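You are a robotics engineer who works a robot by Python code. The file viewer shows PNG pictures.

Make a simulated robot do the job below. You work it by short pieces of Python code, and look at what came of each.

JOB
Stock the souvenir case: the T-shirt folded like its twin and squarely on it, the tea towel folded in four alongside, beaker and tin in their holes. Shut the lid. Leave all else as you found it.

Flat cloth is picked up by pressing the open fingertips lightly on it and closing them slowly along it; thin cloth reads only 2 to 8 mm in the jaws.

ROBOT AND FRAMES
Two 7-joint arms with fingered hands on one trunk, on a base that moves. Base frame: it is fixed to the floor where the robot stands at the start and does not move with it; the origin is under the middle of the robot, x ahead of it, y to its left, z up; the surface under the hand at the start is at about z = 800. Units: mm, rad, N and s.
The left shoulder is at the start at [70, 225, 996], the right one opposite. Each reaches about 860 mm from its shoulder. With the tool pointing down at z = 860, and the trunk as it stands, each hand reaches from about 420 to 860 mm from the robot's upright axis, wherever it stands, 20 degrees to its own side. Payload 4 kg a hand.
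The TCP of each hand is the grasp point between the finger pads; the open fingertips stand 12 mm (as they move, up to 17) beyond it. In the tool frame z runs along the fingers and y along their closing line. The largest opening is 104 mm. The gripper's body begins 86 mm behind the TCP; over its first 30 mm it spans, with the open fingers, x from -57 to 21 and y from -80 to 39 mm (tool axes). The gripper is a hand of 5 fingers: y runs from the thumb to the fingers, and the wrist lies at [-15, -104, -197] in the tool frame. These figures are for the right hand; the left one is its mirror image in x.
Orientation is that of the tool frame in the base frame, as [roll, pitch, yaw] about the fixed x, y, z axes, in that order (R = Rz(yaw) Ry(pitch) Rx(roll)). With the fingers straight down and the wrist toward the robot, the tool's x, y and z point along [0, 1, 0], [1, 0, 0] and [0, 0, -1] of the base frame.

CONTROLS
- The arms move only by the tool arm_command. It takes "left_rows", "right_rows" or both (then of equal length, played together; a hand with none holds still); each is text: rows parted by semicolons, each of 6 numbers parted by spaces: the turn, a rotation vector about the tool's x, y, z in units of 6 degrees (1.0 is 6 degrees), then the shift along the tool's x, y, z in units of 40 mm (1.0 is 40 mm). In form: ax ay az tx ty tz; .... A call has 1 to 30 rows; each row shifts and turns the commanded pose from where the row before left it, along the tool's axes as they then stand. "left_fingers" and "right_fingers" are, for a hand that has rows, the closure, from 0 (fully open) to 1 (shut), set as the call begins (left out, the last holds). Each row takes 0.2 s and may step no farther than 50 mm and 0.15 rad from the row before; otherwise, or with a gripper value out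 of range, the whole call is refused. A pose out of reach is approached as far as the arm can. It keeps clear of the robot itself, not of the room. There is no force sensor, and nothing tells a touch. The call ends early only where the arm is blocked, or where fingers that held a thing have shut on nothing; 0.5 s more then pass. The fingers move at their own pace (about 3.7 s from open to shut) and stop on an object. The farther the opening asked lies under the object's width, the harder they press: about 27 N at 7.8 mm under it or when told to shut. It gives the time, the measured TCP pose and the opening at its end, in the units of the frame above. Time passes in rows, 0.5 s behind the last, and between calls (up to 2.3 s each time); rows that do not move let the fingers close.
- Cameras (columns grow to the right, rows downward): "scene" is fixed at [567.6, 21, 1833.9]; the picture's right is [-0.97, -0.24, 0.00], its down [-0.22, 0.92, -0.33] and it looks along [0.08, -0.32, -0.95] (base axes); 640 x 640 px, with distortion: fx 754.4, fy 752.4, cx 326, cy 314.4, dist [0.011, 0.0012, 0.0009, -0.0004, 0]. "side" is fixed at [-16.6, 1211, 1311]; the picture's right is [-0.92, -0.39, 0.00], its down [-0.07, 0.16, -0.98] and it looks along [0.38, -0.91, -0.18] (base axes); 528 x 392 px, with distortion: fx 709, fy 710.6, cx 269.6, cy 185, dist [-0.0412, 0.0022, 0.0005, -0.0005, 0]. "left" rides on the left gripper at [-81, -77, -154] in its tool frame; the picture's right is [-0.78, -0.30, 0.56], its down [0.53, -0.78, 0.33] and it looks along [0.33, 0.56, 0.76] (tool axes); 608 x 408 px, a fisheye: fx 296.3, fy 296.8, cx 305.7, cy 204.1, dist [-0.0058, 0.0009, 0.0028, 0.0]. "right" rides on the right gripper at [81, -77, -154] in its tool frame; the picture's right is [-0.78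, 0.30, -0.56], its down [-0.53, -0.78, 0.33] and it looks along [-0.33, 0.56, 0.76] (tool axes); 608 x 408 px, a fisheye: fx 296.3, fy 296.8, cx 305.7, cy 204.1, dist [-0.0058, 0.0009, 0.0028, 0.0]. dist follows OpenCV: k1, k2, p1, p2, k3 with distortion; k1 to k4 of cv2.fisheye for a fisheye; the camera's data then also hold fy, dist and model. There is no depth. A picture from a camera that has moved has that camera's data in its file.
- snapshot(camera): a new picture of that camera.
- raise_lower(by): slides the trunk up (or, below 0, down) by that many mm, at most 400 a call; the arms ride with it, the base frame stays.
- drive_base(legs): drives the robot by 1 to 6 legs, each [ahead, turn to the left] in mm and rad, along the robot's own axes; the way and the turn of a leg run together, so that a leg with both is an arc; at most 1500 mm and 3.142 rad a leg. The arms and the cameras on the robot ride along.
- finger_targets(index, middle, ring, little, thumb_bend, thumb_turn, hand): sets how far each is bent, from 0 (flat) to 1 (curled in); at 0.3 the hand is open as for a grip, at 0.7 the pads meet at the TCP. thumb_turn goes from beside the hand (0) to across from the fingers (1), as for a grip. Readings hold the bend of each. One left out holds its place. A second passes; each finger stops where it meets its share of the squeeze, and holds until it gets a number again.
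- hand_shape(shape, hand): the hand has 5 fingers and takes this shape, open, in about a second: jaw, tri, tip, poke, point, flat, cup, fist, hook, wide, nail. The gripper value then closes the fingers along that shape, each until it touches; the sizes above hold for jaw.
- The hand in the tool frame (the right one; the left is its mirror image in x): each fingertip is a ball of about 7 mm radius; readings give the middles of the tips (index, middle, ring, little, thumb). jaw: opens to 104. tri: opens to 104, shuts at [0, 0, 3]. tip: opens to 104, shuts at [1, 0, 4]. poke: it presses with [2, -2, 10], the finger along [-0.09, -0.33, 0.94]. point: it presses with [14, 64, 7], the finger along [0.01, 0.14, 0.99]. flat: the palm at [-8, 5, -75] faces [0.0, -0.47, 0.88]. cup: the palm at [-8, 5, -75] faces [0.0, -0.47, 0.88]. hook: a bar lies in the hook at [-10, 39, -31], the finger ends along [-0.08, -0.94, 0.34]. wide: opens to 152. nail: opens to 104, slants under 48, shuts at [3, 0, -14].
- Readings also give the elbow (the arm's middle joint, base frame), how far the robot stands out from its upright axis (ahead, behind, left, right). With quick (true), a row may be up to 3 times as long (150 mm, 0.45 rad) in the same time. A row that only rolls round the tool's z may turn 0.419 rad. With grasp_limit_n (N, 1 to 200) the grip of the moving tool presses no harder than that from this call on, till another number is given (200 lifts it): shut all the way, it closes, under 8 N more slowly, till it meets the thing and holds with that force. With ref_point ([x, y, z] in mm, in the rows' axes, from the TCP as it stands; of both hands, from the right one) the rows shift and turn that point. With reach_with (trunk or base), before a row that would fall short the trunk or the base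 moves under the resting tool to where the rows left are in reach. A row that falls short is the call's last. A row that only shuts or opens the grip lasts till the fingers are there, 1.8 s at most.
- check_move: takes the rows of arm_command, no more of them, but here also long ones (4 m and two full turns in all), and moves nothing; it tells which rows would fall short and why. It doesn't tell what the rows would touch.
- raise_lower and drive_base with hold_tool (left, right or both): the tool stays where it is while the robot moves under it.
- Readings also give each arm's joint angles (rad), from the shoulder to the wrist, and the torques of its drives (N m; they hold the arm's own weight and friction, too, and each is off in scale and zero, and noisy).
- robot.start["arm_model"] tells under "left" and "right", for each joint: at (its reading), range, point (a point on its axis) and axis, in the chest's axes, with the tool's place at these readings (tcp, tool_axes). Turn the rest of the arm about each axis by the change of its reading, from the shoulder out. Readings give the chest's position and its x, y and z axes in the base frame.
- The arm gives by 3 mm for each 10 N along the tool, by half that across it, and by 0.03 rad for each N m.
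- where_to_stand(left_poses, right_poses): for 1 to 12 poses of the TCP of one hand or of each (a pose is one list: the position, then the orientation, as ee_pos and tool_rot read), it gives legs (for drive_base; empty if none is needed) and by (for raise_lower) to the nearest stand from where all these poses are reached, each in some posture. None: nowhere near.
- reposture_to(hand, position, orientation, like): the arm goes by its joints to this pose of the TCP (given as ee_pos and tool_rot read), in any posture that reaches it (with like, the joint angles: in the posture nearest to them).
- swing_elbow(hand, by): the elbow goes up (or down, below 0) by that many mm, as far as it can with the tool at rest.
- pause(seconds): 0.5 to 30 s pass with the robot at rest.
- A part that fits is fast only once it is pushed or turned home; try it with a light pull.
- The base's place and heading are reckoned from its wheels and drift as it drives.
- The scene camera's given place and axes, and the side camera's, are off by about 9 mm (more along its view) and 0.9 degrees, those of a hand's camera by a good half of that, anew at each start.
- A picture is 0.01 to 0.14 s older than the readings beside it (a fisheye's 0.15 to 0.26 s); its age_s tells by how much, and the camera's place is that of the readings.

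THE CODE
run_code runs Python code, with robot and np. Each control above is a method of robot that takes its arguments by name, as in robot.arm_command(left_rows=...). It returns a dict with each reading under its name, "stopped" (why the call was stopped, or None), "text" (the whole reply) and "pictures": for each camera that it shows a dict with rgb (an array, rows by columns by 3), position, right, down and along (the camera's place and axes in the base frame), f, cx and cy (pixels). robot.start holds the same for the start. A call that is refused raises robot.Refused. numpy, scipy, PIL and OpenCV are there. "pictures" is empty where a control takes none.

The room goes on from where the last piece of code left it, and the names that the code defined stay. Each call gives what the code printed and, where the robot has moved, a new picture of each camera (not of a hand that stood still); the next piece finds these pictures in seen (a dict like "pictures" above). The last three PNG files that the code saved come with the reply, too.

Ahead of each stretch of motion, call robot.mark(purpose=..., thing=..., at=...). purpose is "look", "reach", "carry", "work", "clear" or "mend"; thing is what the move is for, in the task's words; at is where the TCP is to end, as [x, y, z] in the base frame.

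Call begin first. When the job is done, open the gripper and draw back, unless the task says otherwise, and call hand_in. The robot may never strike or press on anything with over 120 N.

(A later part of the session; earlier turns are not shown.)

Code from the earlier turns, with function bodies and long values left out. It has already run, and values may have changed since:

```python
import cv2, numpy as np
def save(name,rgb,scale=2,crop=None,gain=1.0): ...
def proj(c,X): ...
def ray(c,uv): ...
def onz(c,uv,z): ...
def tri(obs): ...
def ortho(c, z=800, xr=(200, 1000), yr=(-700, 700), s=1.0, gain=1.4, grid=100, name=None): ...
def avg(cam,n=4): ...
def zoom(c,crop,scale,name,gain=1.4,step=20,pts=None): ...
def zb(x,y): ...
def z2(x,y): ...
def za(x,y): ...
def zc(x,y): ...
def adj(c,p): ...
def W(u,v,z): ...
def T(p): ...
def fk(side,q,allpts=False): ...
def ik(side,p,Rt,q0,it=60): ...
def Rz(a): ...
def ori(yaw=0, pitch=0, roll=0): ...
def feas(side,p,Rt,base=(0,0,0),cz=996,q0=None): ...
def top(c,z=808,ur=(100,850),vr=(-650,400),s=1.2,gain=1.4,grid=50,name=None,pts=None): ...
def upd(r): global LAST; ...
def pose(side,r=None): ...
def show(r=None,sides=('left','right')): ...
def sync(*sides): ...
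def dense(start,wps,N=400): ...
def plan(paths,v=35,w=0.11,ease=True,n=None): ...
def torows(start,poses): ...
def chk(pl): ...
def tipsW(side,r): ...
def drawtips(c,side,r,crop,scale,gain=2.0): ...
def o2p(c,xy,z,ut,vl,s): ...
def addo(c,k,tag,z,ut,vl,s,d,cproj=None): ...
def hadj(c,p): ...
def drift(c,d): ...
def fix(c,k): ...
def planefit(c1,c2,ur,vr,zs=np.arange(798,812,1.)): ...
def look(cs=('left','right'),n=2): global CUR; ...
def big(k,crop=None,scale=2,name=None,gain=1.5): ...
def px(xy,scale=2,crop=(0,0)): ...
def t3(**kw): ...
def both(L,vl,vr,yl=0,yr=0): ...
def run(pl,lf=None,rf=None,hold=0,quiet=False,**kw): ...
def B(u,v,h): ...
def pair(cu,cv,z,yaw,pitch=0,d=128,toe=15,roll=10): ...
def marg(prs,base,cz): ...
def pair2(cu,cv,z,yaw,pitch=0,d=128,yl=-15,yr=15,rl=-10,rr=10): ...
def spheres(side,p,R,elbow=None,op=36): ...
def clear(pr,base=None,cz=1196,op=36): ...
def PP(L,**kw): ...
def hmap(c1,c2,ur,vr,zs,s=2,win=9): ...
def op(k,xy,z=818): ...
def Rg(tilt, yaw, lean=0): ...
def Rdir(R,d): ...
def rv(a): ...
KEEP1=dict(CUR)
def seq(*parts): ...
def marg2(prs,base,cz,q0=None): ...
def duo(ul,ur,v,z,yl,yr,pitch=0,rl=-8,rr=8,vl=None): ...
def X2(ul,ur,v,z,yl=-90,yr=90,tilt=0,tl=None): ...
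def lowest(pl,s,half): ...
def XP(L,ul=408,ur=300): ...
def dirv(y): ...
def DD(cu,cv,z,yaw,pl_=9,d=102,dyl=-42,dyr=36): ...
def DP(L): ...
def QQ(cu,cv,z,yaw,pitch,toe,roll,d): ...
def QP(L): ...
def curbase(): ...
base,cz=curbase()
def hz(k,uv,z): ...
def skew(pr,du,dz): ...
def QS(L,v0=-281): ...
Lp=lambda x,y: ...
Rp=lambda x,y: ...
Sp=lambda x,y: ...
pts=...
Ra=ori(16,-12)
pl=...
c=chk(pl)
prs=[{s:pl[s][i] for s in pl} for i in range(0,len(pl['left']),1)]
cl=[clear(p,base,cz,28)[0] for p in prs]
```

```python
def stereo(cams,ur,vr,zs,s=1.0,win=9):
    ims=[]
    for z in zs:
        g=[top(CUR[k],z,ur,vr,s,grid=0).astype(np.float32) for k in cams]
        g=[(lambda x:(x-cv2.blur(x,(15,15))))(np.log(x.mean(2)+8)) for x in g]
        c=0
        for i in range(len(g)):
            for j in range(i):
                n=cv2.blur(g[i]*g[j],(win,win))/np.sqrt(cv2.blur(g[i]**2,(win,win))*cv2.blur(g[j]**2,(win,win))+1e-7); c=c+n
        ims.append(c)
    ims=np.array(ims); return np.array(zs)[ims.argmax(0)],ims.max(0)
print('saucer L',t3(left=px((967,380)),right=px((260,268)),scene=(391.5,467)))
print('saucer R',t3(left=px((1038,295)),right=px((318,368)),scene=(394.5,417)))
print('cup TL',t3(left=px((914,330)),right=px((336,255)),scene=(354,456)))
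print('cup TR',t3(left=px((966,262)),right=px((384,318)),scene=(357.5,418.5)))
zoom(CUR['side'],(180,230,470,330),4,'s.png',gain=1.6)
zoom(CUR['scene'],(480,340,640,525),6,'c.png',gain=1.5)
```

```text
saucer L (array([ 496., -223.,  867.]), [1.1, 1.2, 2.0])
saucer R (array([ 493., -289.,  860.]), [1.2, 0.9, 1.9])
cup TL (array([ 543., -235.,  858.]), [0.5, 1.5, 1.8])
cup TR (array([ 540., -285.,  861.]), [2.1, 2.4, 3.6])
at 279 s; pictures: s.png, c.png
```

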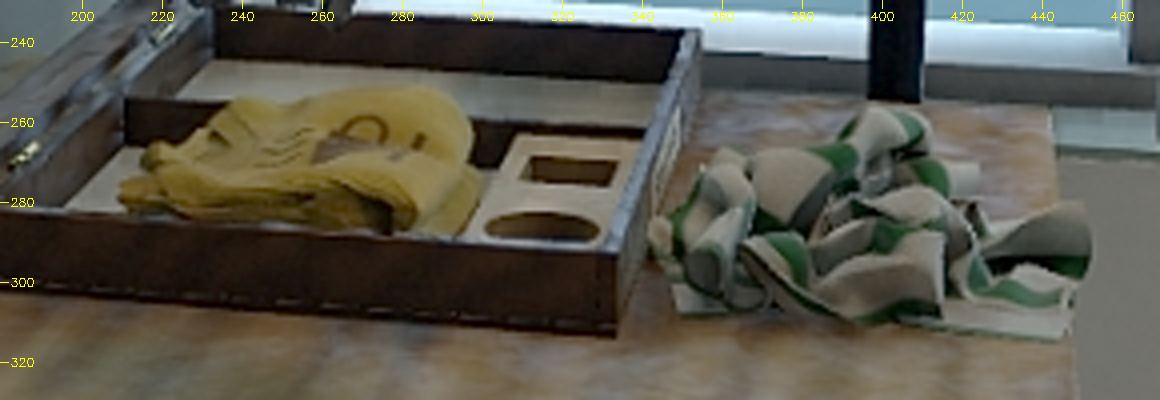

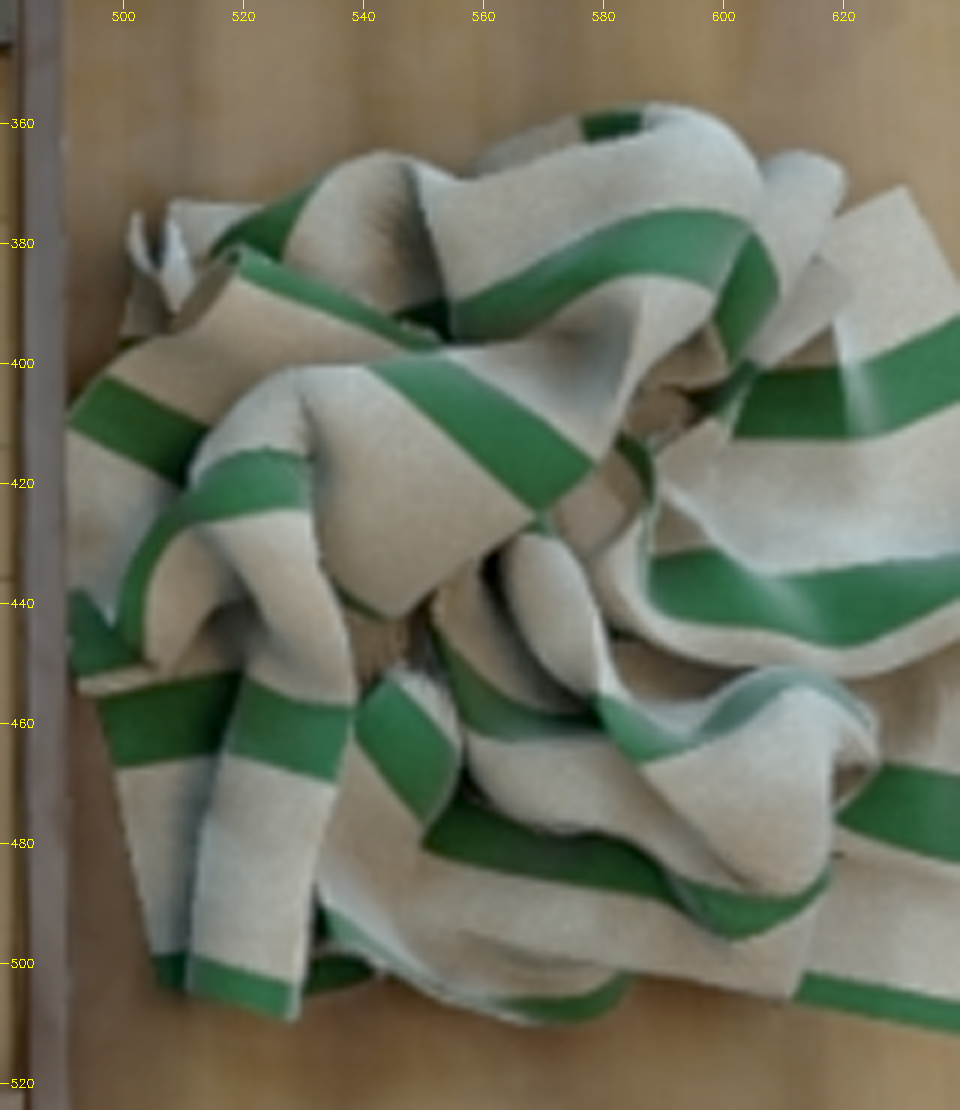

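```python
robot.mark(purpose='reach',thing='tea towel',at=list(map(float,W(368,-287,1080))))
r=upd(robot.drive_base(legs=[[-190,0.21]])); print(r['stopped'])
r=upd(robot.raise_lower(by=70)); sync(); show()
base,cz=curbase(); print(T(np.array([base[0],base[1],0])),base[2]-10.5,cz)
look(('left','right','side','scene'),4)
big('left',scale=2,name='l.png'); big('right',scale=2,name='r.png')
```

```text
None
t 282.7 stopped None base [-198.4, -17.0, 0.19] chest [-196.9, -18.3, 1222.0]
left uvz [ 343.5   56.3 1058.6] yaw/pitch/roll [-7.6  5.1  0. ] w 41.0 q [1.817, 0.503, -1.772, 1.97, 0.997, -1.267, 1.468]
    tips [[-6.1, 28.3, 3.6], [10.8, 27.6, 4.2], [27.4, 27.5, 0.8], [41.7, 29.8, -11.0], [0.4, -29.4, 2.9]] tq [16.18, -0.11, 6.34, -1.7, -0.7, -0.06, 0.13]
right uvz [ 377.7 -284.4 1079.1] yaw/pitch/roll [32.7 -0.1  0. ] w 42.0 q [1.374, 1.129, -1.143, 1.707, 1.525, -1.182, -0.012]
    tips [[6.0, 27.6, 3.9], [-11.1, 27.8, 4.4], [-28.1, 28.1, 0.9], [-43.2, 31.3, -12.1], [0.4, -28.8, 2.5]] tq [13.26, 1.96, 7.98, 0.61, 0.08, 0.69, -0.02]
[-198.17577759   19.44019483    0.        ] 0.386198107485642 1222.0
at 283 s; pictures: scene, right, left, side, l.png, r.png
```

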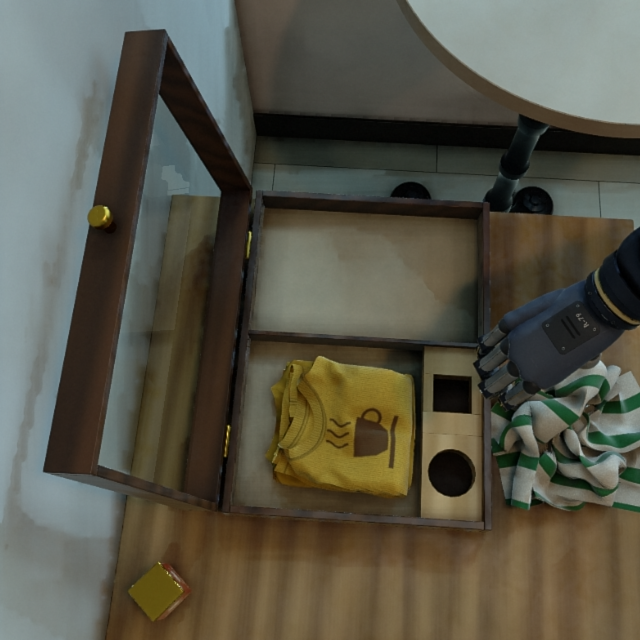

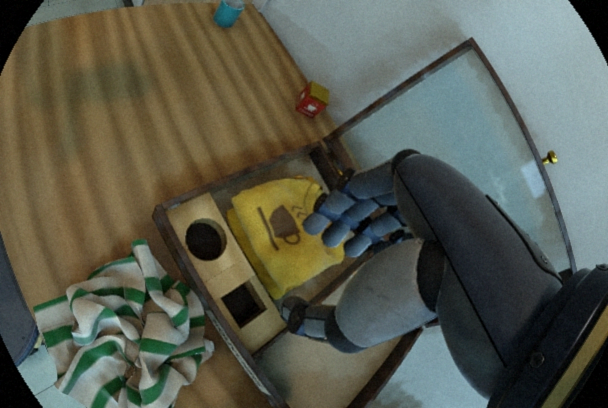

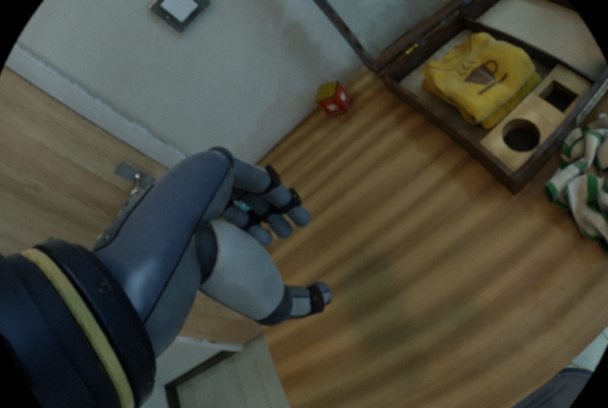

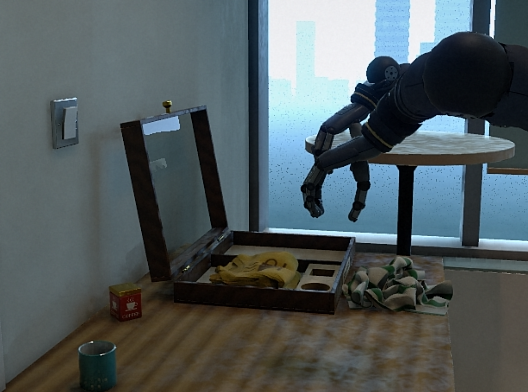

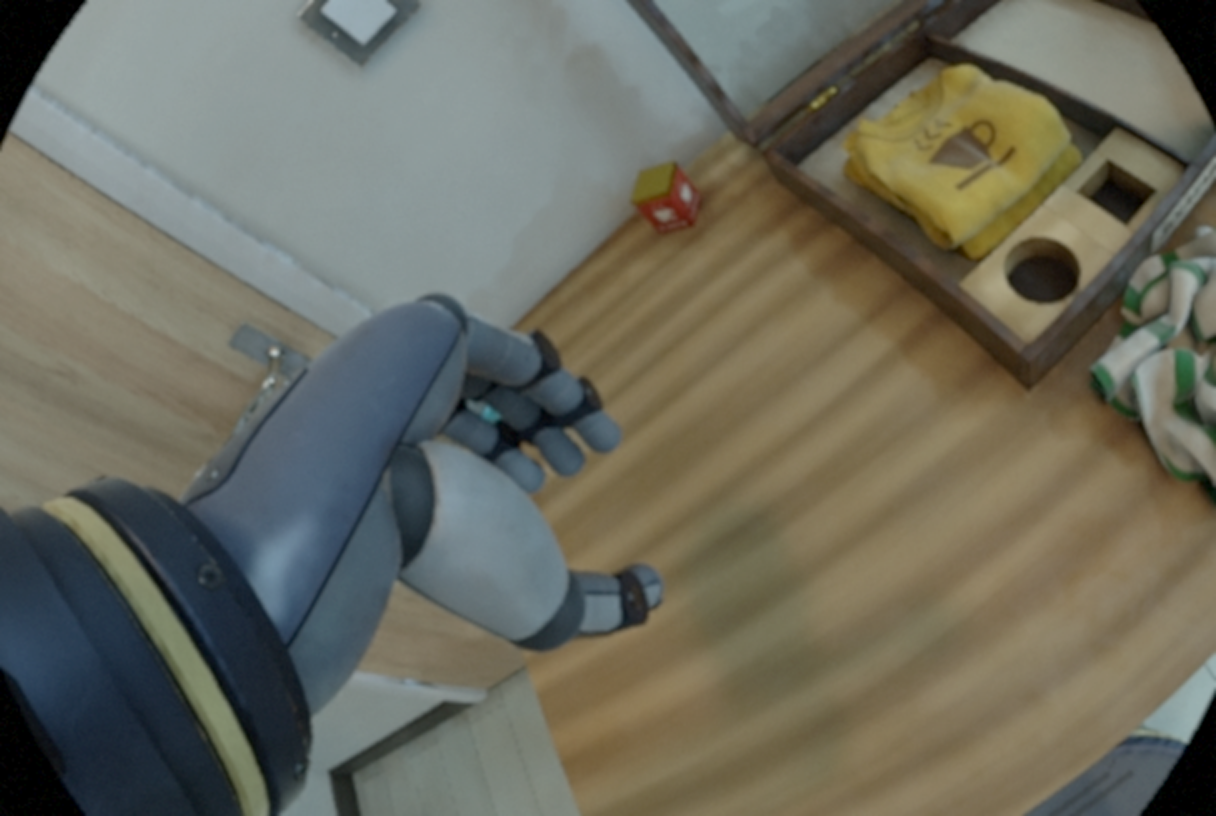

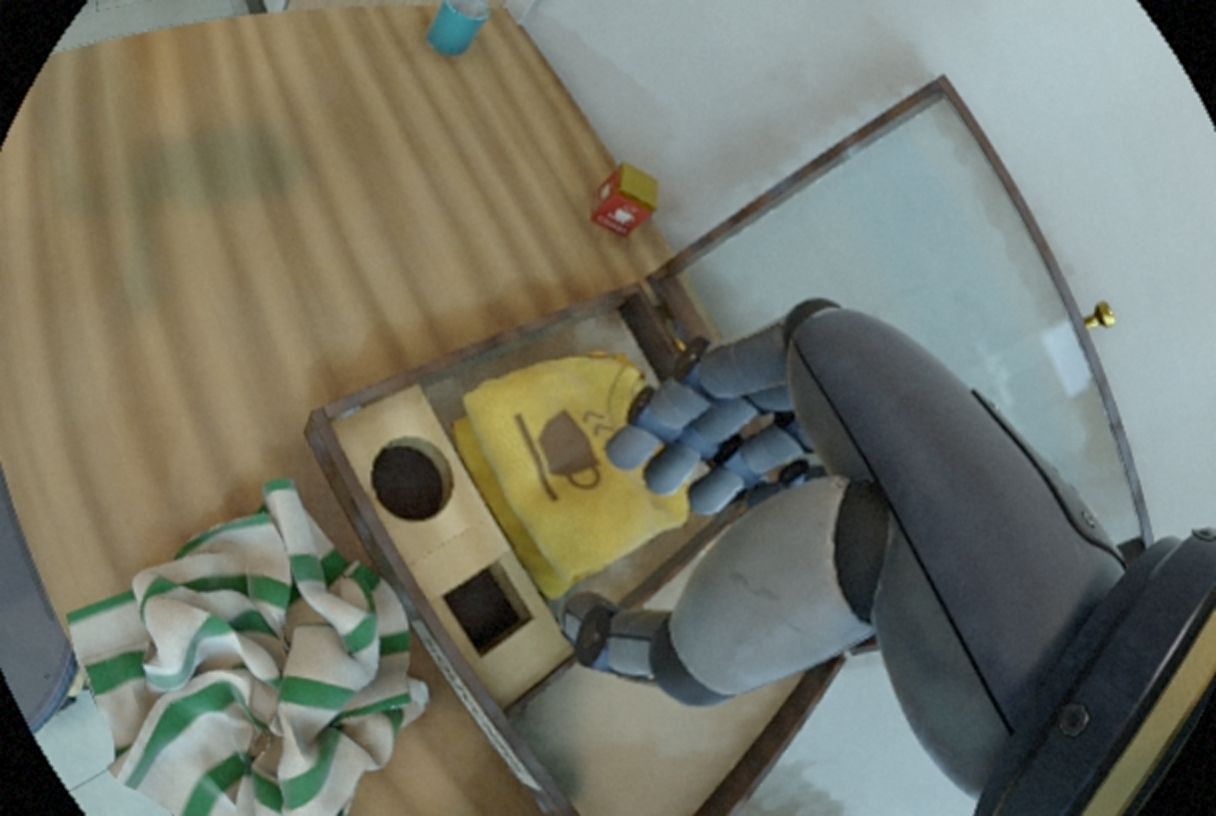

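```python
look(('right','scene','side'),6)
a=top(CUR['right'],810,(100,390),(-420,-130),3.4,grid=20,name='r.png')
zoom(CUR['side'],(335,245,460,325),8,'s.png',gain=1.7)
zoom(KEEP1['right'],(0,0,140,120),6,'k.png',gain=1.5)
print('hole',hz('right',px((412,480)),834))
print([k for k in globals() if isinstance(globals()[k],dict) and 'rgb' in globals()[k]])
```

```text
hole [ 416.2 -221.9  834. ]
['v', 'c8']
at 283 s; pictures: r.png, s.png, k.png
```

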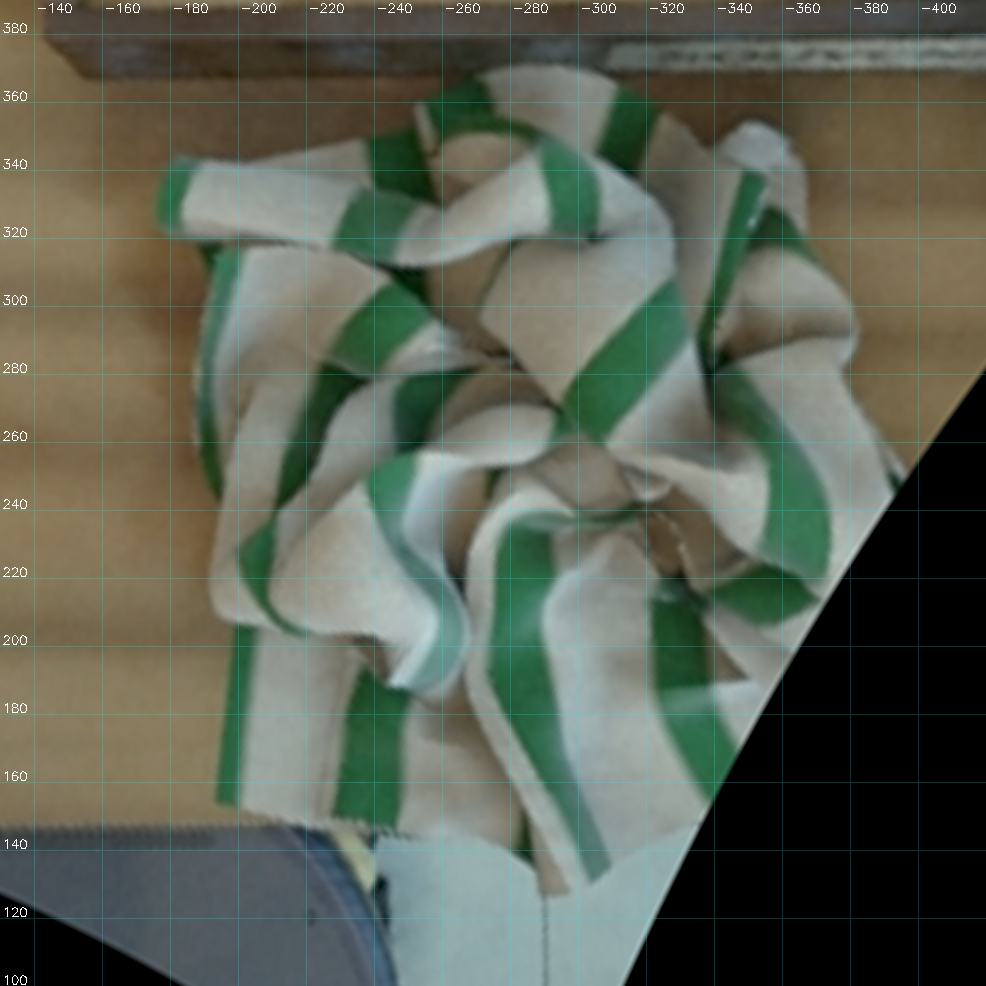

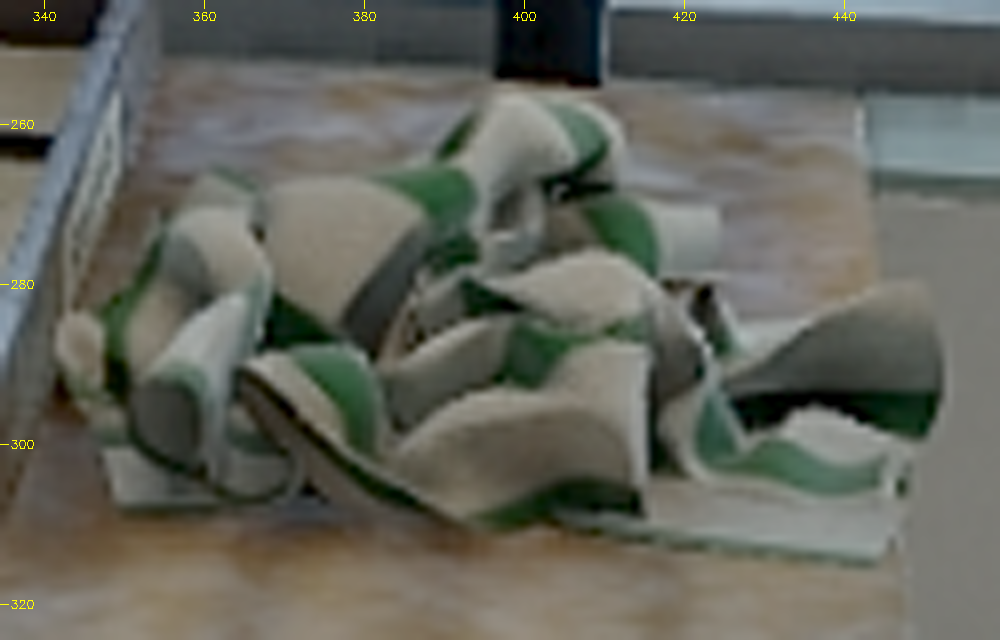

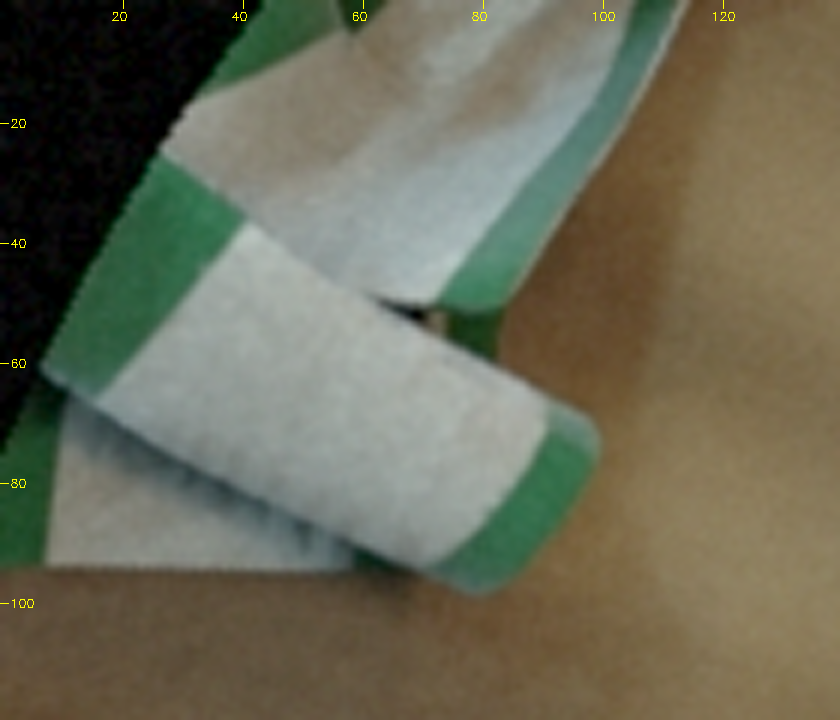

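```python
print('C3',t3(scene=(630,371),side=(424,270)),t3(scene=(630,371),side=(424,278)),hz('scene',(630,371),803))
print('C1',hz('right',px((68,617)),803),t3(right=px((68,617)),side=(444.5,314.5)))
zoom(CUR['scene'],(560,340,640,525),5,'c.png',gain=1.5)
for h in (0,-12,-22):
    b=B(-198,19,h)
    prs=[{'left':(W(200,-190,950),ori(-40,0)),'right':(W(200,-350,950),ori(35,0))},{'left':(W(178,-215,812),ori(-45,0)),'right':(W(190,-340,812),ori(40,0))},{'left':(W(230,-150,1100),ori(-35,0)),'right':(W(230,-350,1100),ori(30,0))}]
    print(h,marg2(prs,b,1222).round(2),clear(prs[1],b,1222,28))
```

```text
C3 (array([ 185., -374.,  842.]), [5.5, 5.5]) (array([ 181., -378.,  824.]), [8.8, 8.8]) [ 163.7 -386.4  803. ]
C1 [ 152.6 -194.3  803. ] (array([ 150., -194.,  803.]), [2.4, 2.4])
0 [0.31 0.36 0.26 0.55 0.41 0.41] (36, 10, 10)
-12 [0.53 0.48 0.46 0.66 0.56 0.54] (36, 10, 10)
-22 [0.47 0.61 0.64 0.79 0.41 0.68] (36, 10, 10)
at 283 s; pictures: c.png
```

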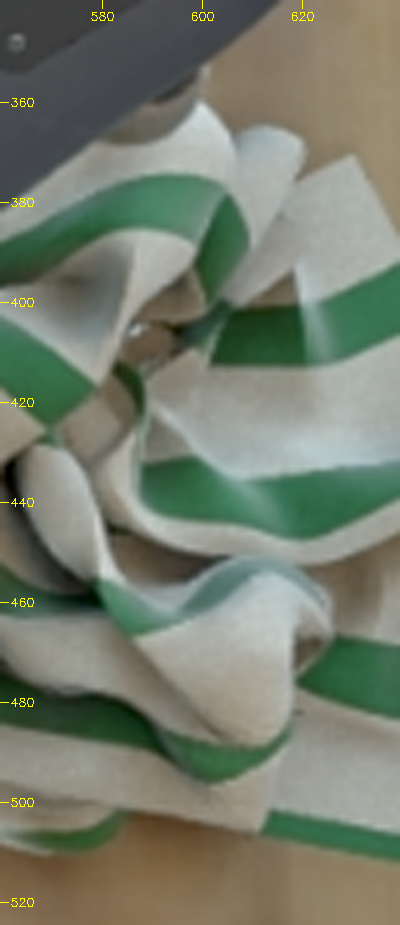

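```python
P={'left':[(W(260,-110,990),ori(-22,0)),(W(176,-208,905),ori(-25,2))],'right':[(W(275,-345,1000),ori(28,0)),(W(175,-372,905),ori(25,2))]}
pl=plan(P,v=38,w=0.11)
c=chk(pl); print(len(pl['left']),c[:300])
prs=[{s:pl[s][i] for s in pl} for i in range(0,len(pl['left']),1)]
cl=[clear(p,base,cz,24)[0] for p in prs]; print(cl, marg(prs[::3]+prs[-1:],base,cz).round(2))
if c.startswith('every row') and min(cl)>12:
    robot.mark(purpose='reach',thing='tea towel, near corners',at=list(map(float,W(173,-213,812))))
    r=run(pl,lf=0.68,rf=0.68)
    look(('left','right','side','scene'),3)
    big('left',scale=2,name='l.png'); big('right',scale=2,name='r.png')
```

```text
12 every row is in reach
left fingertips at the last pose, as now bent (base frame): [[236.0, -185.0, 902.0], [241.0, -169.0, 902.0], [245.0, -153.0, 906.0], [250.0, -139.0, 919.0], [183.0, -165.0, 901.0]]
right fingertips at the last pose, as now bent (base frame): [[259.0, -313.0, 902.0], [269.0, -32
[188, 174, 157, 141, 125, 110, 94, 79, 64, 49, 38, 33] [0.56 0.79 0.62 0.64 0.44 0.48 0.24 0.36 0.17 0.33]
t 285.6 stopped None base [-198.4, -17.0, 0.19] chest [-197.3, -18.6, 1223.0]
left uvz [ 176.1 -207.9  905.4] yaw/pitch/roll [-25.    2.2   0.1] w 32.5 q [1.189, -0.229, -1.688, 1.665, 0.518, -1.515, 1.484]
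    tips [[-5.9, 23.0, 4.4], [11.2, 23.6, 4.4], [26.7, 23.9, 0.0], [40.7, 26.1, -11.9], [-0.4, -24.5, 1.7]] tq [13.2, -3.71, 5.48, 1.61, -0.81, 0.13, 0.24]
right uvz [ 174.5 -372.4  904.9] yaw/pitch/roll [25.1  2.1 -0.2] w 33.5 q [0.969, 1.803, -1.527, 2.189, 1.306, -0.372, 0.051]
    tips [[6.3, 24.1, 4.5], [-10.6, 24.4, 4.0], [-27.8, 24.0, 0.3], [-43.2, 26.0, -12.3], [0.6, -25.0, 3.0]] tq [3.23, 6.78, 6.2, 0.95, 0.08, 0.76, -0.11]
   err left [0.1 0.1 0.4] [ 0.06 -0.23  0.02]
   err right [-0.5 -0.4 -0.1] [-0.08 -0.18  0.09]
at 286 s; pictures: scene, right, left, side, l.png, r.png
```

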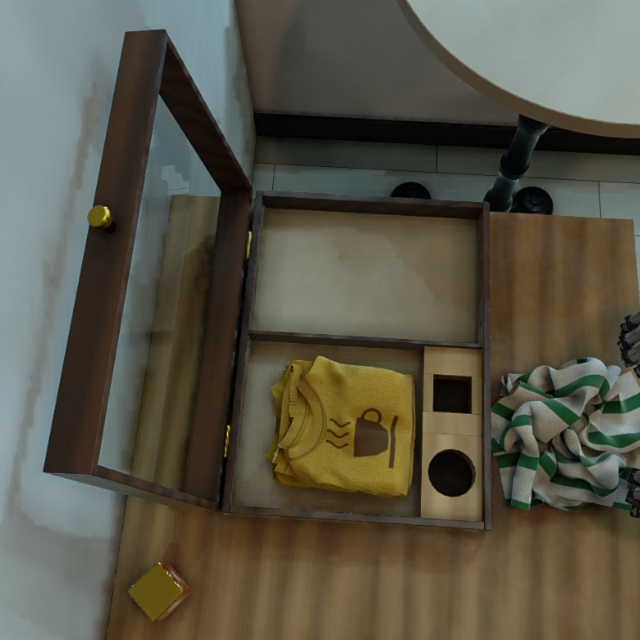

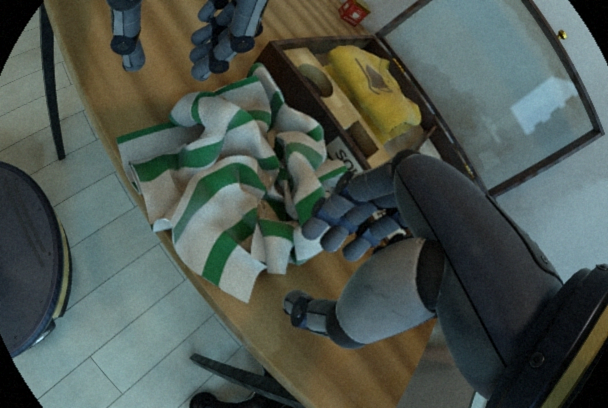

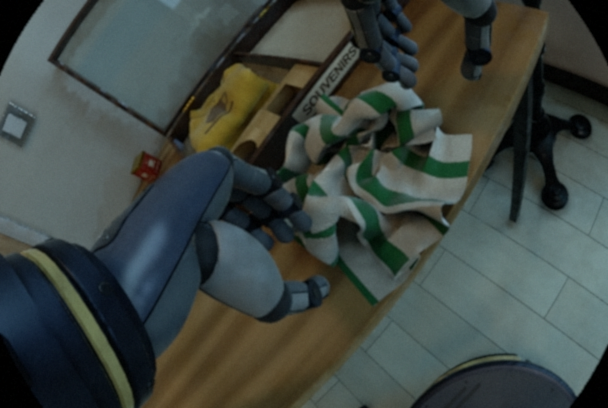

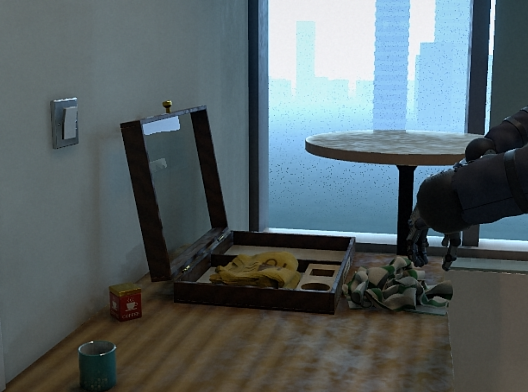

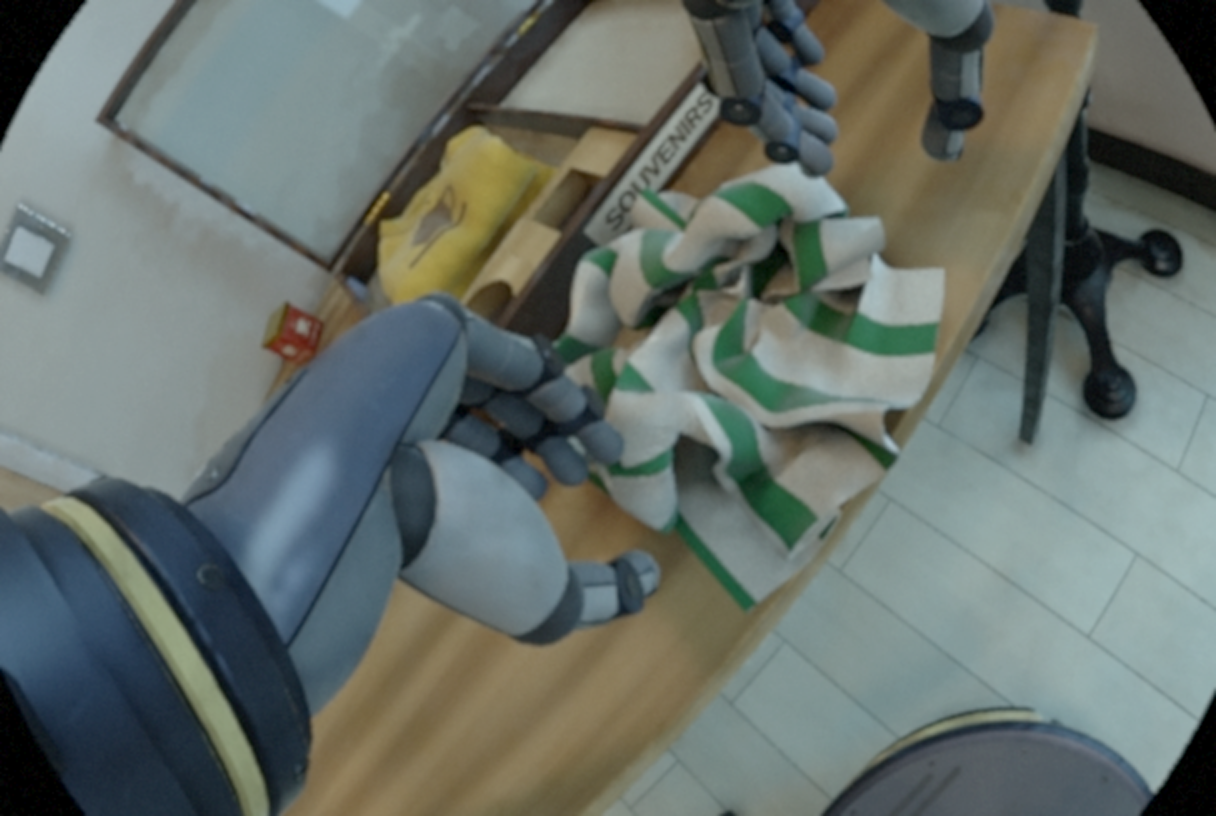

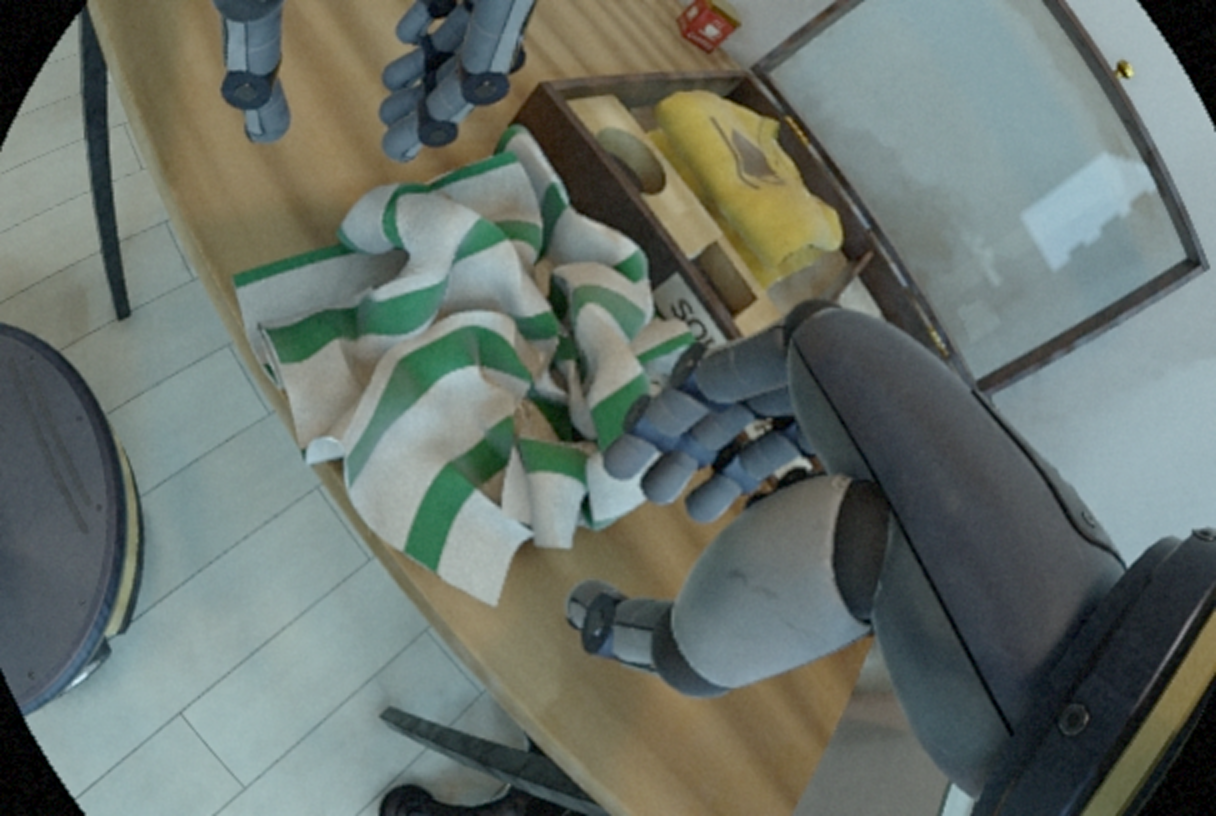

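```python
print('C3',t3(left=px((943,269)),right=px((496,605))))
print('C1',t3(left=px((746,611)),right=px((233,276))))
print('C3 long edge peak',t3(left=px((876,256)),right=px((533,535))))
print('stripe4 end',t3(left=px((938,323)),right=px((436,572))),t3(left=px((935,352)),right=px((404,552))))
print('stripe1 end',t3(left=px((790,553)),right=px((260,327))))
a=top(CUR['right'],803,(110,260),(-420,-170),4,grid=10,name='r.png')
a=top(CUR['left'],803,(110,260),(-420,-170),4,grid=10,name='l.png')
```

```text
C3 (array([ 167., -385.,  803.]), [0.5, 0.5])
C1 (array([ 150., -195.,  806.]), [0.3, 0.3])
C3 long edge peak (array([ 197., -370.,  816.]), [0.2, 0.2])
stripe4 end (array([ 154., -356.,  804.]), [0.6, 0.6]) (array([ 147., -341.,  808.]), [0.4, 0.4])
stripe1 end (array([ 146., -228.,  816.]), [0.8, 0.8])
at 286 s; pictures: r.png, l.png
```

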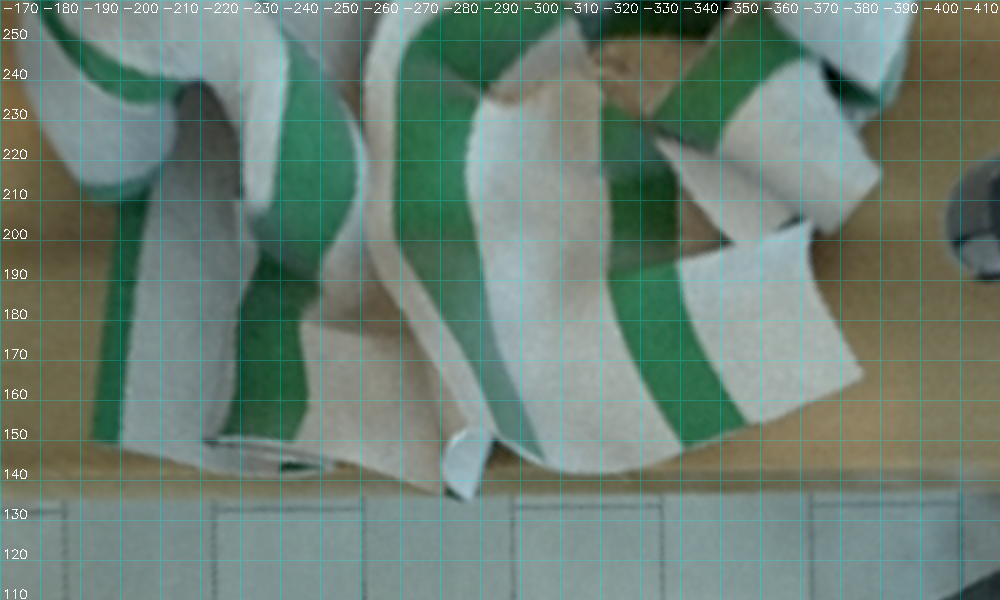

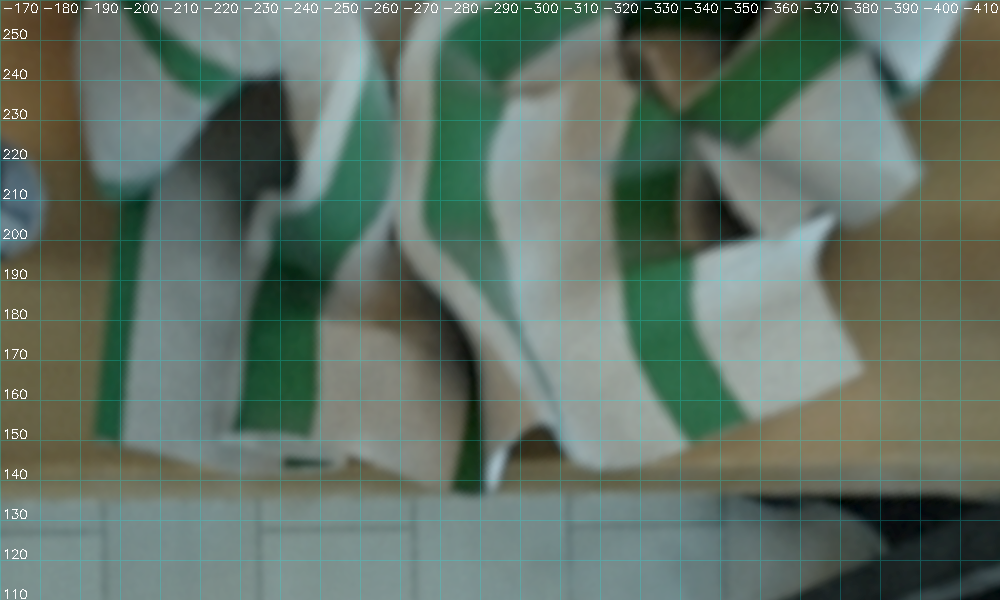

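```python
tL=np.array([150,-202.5])+23.5*dirv(-10); tR=np.array([159.5,-374.5])+21*dirv(25)
P={'left':[(W(*tL,850),ori(-12,2.5)),(W(*tL,809.5),ori(-10,2.5))],'right':[(W(*(tR-3*dirv(25)),850),ori(25,2.5)),(W(*tR,809.5),ori(25,2.5))]}
pl=plan(P,v=22,w=0.1)
c=chk(pl); print(len(pl['left']),c[:30])
prs=[{s:pl[s][i] for s in pl} for i in range(0,len(pl['left']),1)]
cl=[clear(p,base,cz,24)[0] for p in prs]; print(cl, marg(prs[::3]+prs[-1:],base,cz).round(2))
if c.startswith('every row') and min(cl)>10:
    r=run(pl,lf=0.68,rf=0.72)
    look(('left','right'),2)
    big('left',scale=2,name='l.png'); big('right',scale=2,name='r.png')
```

```text
7 every row is in reach
left fin
[29, 22, 14, 7, 5, 3, 2] [0.17 0.34 0.13 0.41 0.13 0.5  0.13 0.5 ]
at 286 s; pictures: scene, side
```

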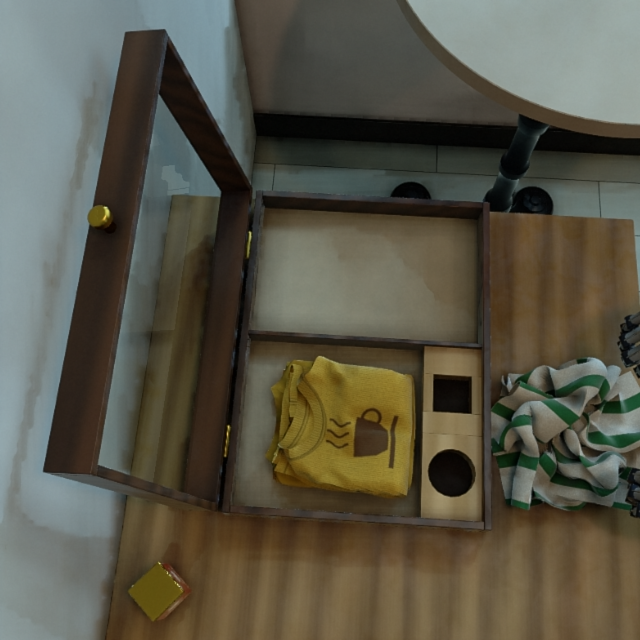

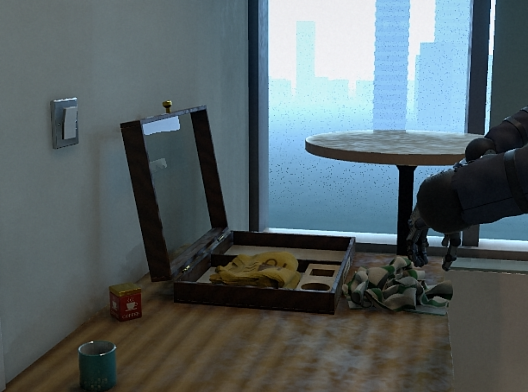

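```python
YL,YR=-18,34
tL=np.array([150,-199.5])+23.5*dirv(YL); tR=np.array([160,-377])+21*dirv(YR)
P={'left':[(W(*tL,850),ori(-19,2.5,-2)),(W(*tL,809.5),ori(YL,2.5,-2))],'right':[(W(*(tR-3*dirv(YR)),850),ori(YR,2.5,2)),(W(*tR,809.5),ori(YR,2.5,2))]}
pl=plan(P,v=22,w=0.1)
c=chk(pl); print(len(pl['left']),c[:30])
prs=[{s:pl[s][i] for s in pl} for i in range(0,len(pl['left']),1)]
cl=[clear(p,base,cz,24)[0] for p in prs]; print(cl, marg(prs[::3]+prs[-1:],base,cz).round(2))
if c.startswith('every row') and min(cl)>15:
    r=run(pl,lf=0.68,rf=0.72)
    look(('left','right'),2)
    big('left',scale=2,name='l.png'); big('right',scale=2,name='r.png')
```

```text
7 every row is in reach
left fin
[34, 38, 42, 46, 44, 43, 43] [0.18 0.35 0.19 0.5  0.19 0.58 0.19 0.58]
t 287.5 stopped None base [-198.4, -17.0, 0.19] chest [-199.3, -17.3, 1222.7]
left uvz [ 170.9 -206.6  812.9] yaw/pitch/roll [-18.2   2.6  -2. ] w 32.5 q [0.777, -0.206, -1.609, 1.508, 0.117, -1.477, 1.391]
    tips [[-5.9, 23.0, 4.4], [11.2, 23.6, 4.4], [26.7, 23.9, 0.0], [40.7, 26.1, -11.9], [-0.1, -22.8, 3.3]] tq [9.55, -5.72, 3.04, 2.6, -0.17, 0.0, 0.03]
right uvz [ 177.7 -365.1  813.6] yaw/pitch/roll [34.2  2.8  1.6] w 31.0 q [0.871, 1.595, -1.653, 1.946, 1.782, -0.185, -0.602]
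    tips [[5.3, 20.3, 3.5], [-10.4, 21.2, 3.6], [-27.7, 21.7, -0.2], [-43.5, 25.9, -11.7], [0.3, -22.1, 2.8]] tq [2.72, 7.52, 3.37, 0.13, -0.23, 0.08, -0.12]
   err left [-1.4  0.2  3.4] [-0.02 -0.11 -0.19]
   err right [0.3 0.2 4.1] [-0.08 -0.48  0.16]
at 288 s; pictures: scene, right, left, side, l.png, r.png
```

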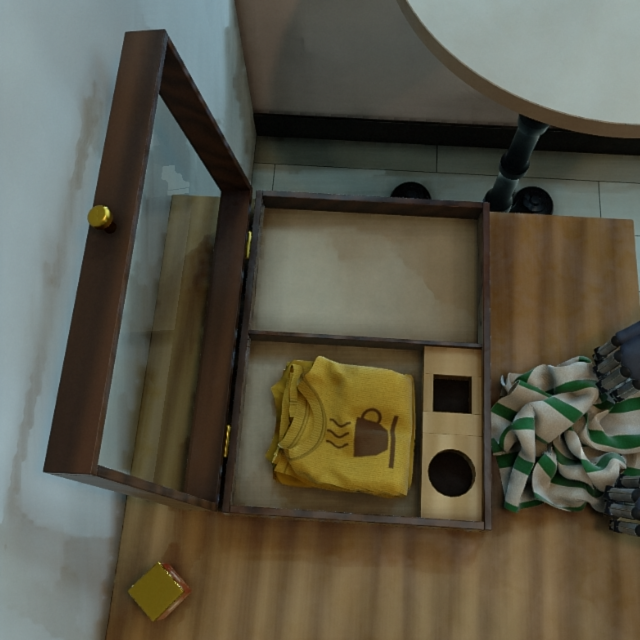

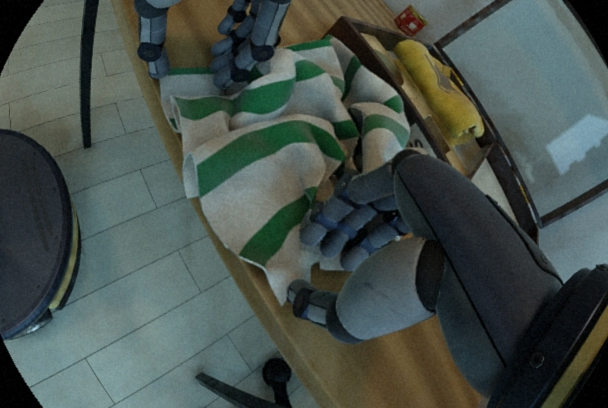

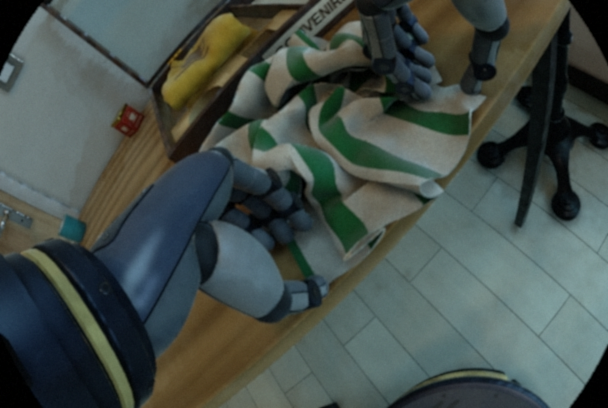

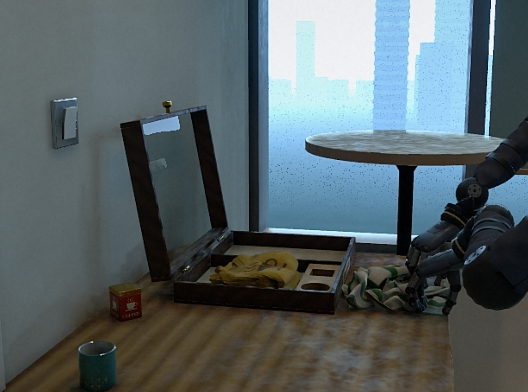

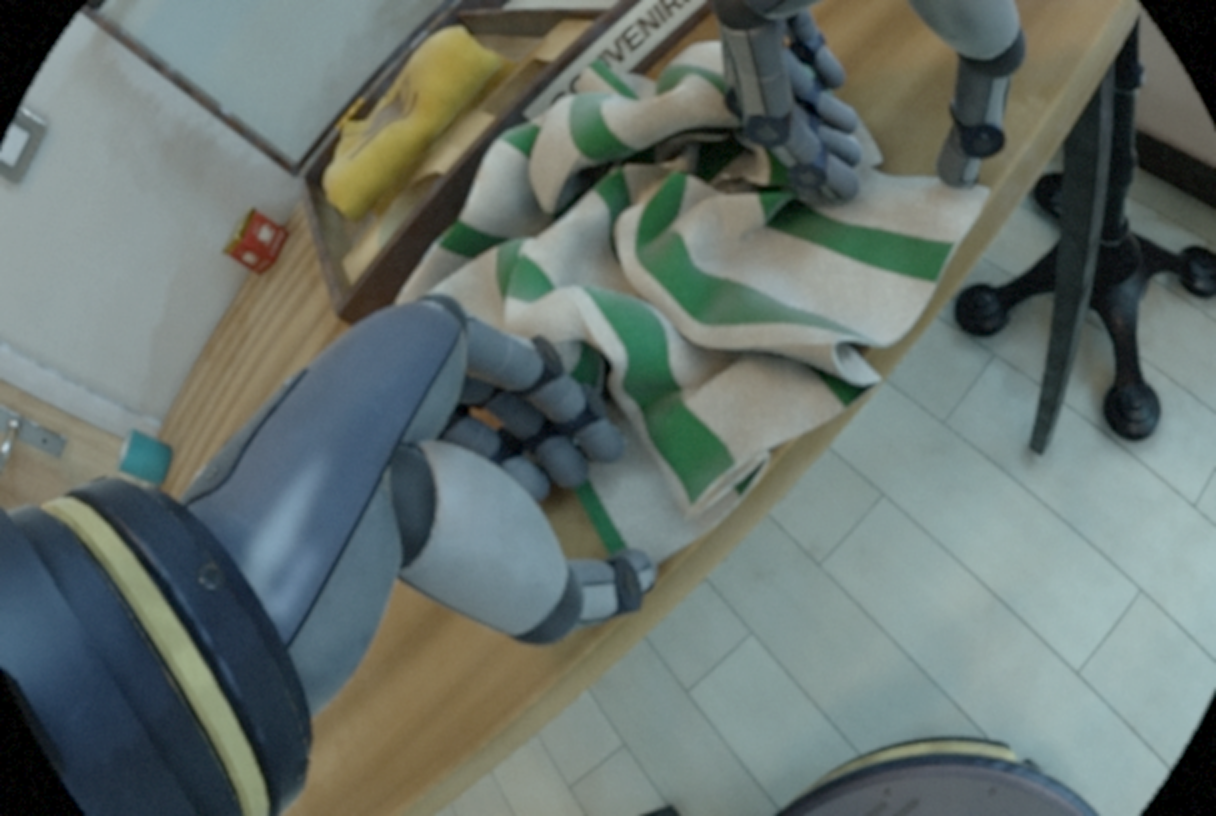

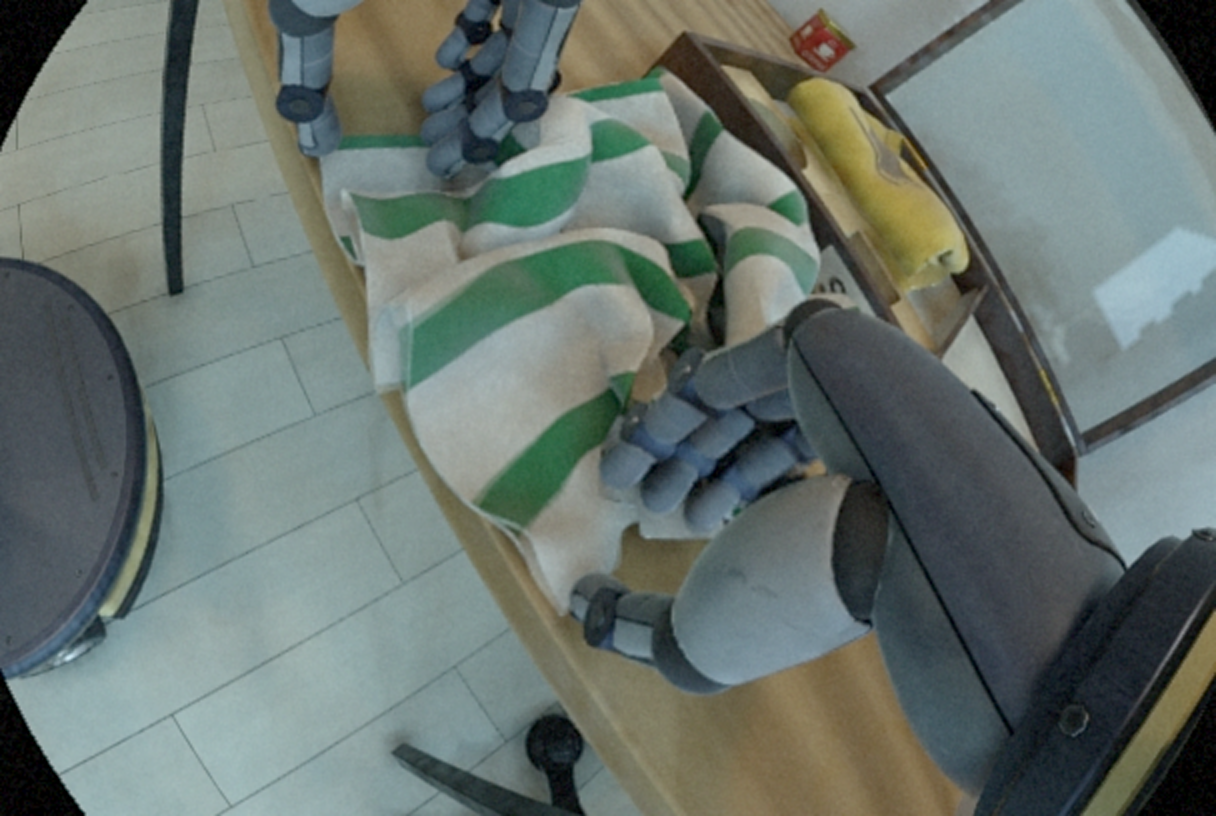

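```python
import inspect
show()
look(['scene','left','right','side'])
big('scene',name='a.png'); big('left',name='b.png'); big('right',name='c.png')
```

```text
t 287.5 stopped None base [-198.4, -17.0, 0.19] chest [-199.3, -17.3, 1222.7]
left uvz [ 170.9 -206.6  812.9] yaw/pitch/roll [-18.2   2.6  -2. ] w 32.5 q [0.777, -0.206, -1.609, 1.508, 0.117, -1.477, 1.391]
    tips [[-5.9, 23.0, 4.4], [11.2, 23.6, 4.4], [26.7, 23.9, 0.0], [40.7, 26.1, -11.9], [-0.1, -22.8, 3.3]] tq [9.55, -5.72, 3.04, 2.6, -0.17, 0.0, 0.03]
right uvz [ 177.7 -365.1  813.6] yaw/pitch/roll [34.2  2.8  1.6] w 31.0 q [0.871, 1.595, -1.653, 1.946, 1.782, -0.185, -0.602]
    tips [[5.3, 20.3, 3.5], [-10.4, 21.2, 3.6], [-27.7, 21.7, -0.2], [-43.5, 25.9, -11.7], [0.3, -22.1, 2.8]] tq [2.72, 7.52, 3.37, 0.13, -0.23, 0.08, -0.12]
at 289 s; pictures: a.png, b.png, c.png
```

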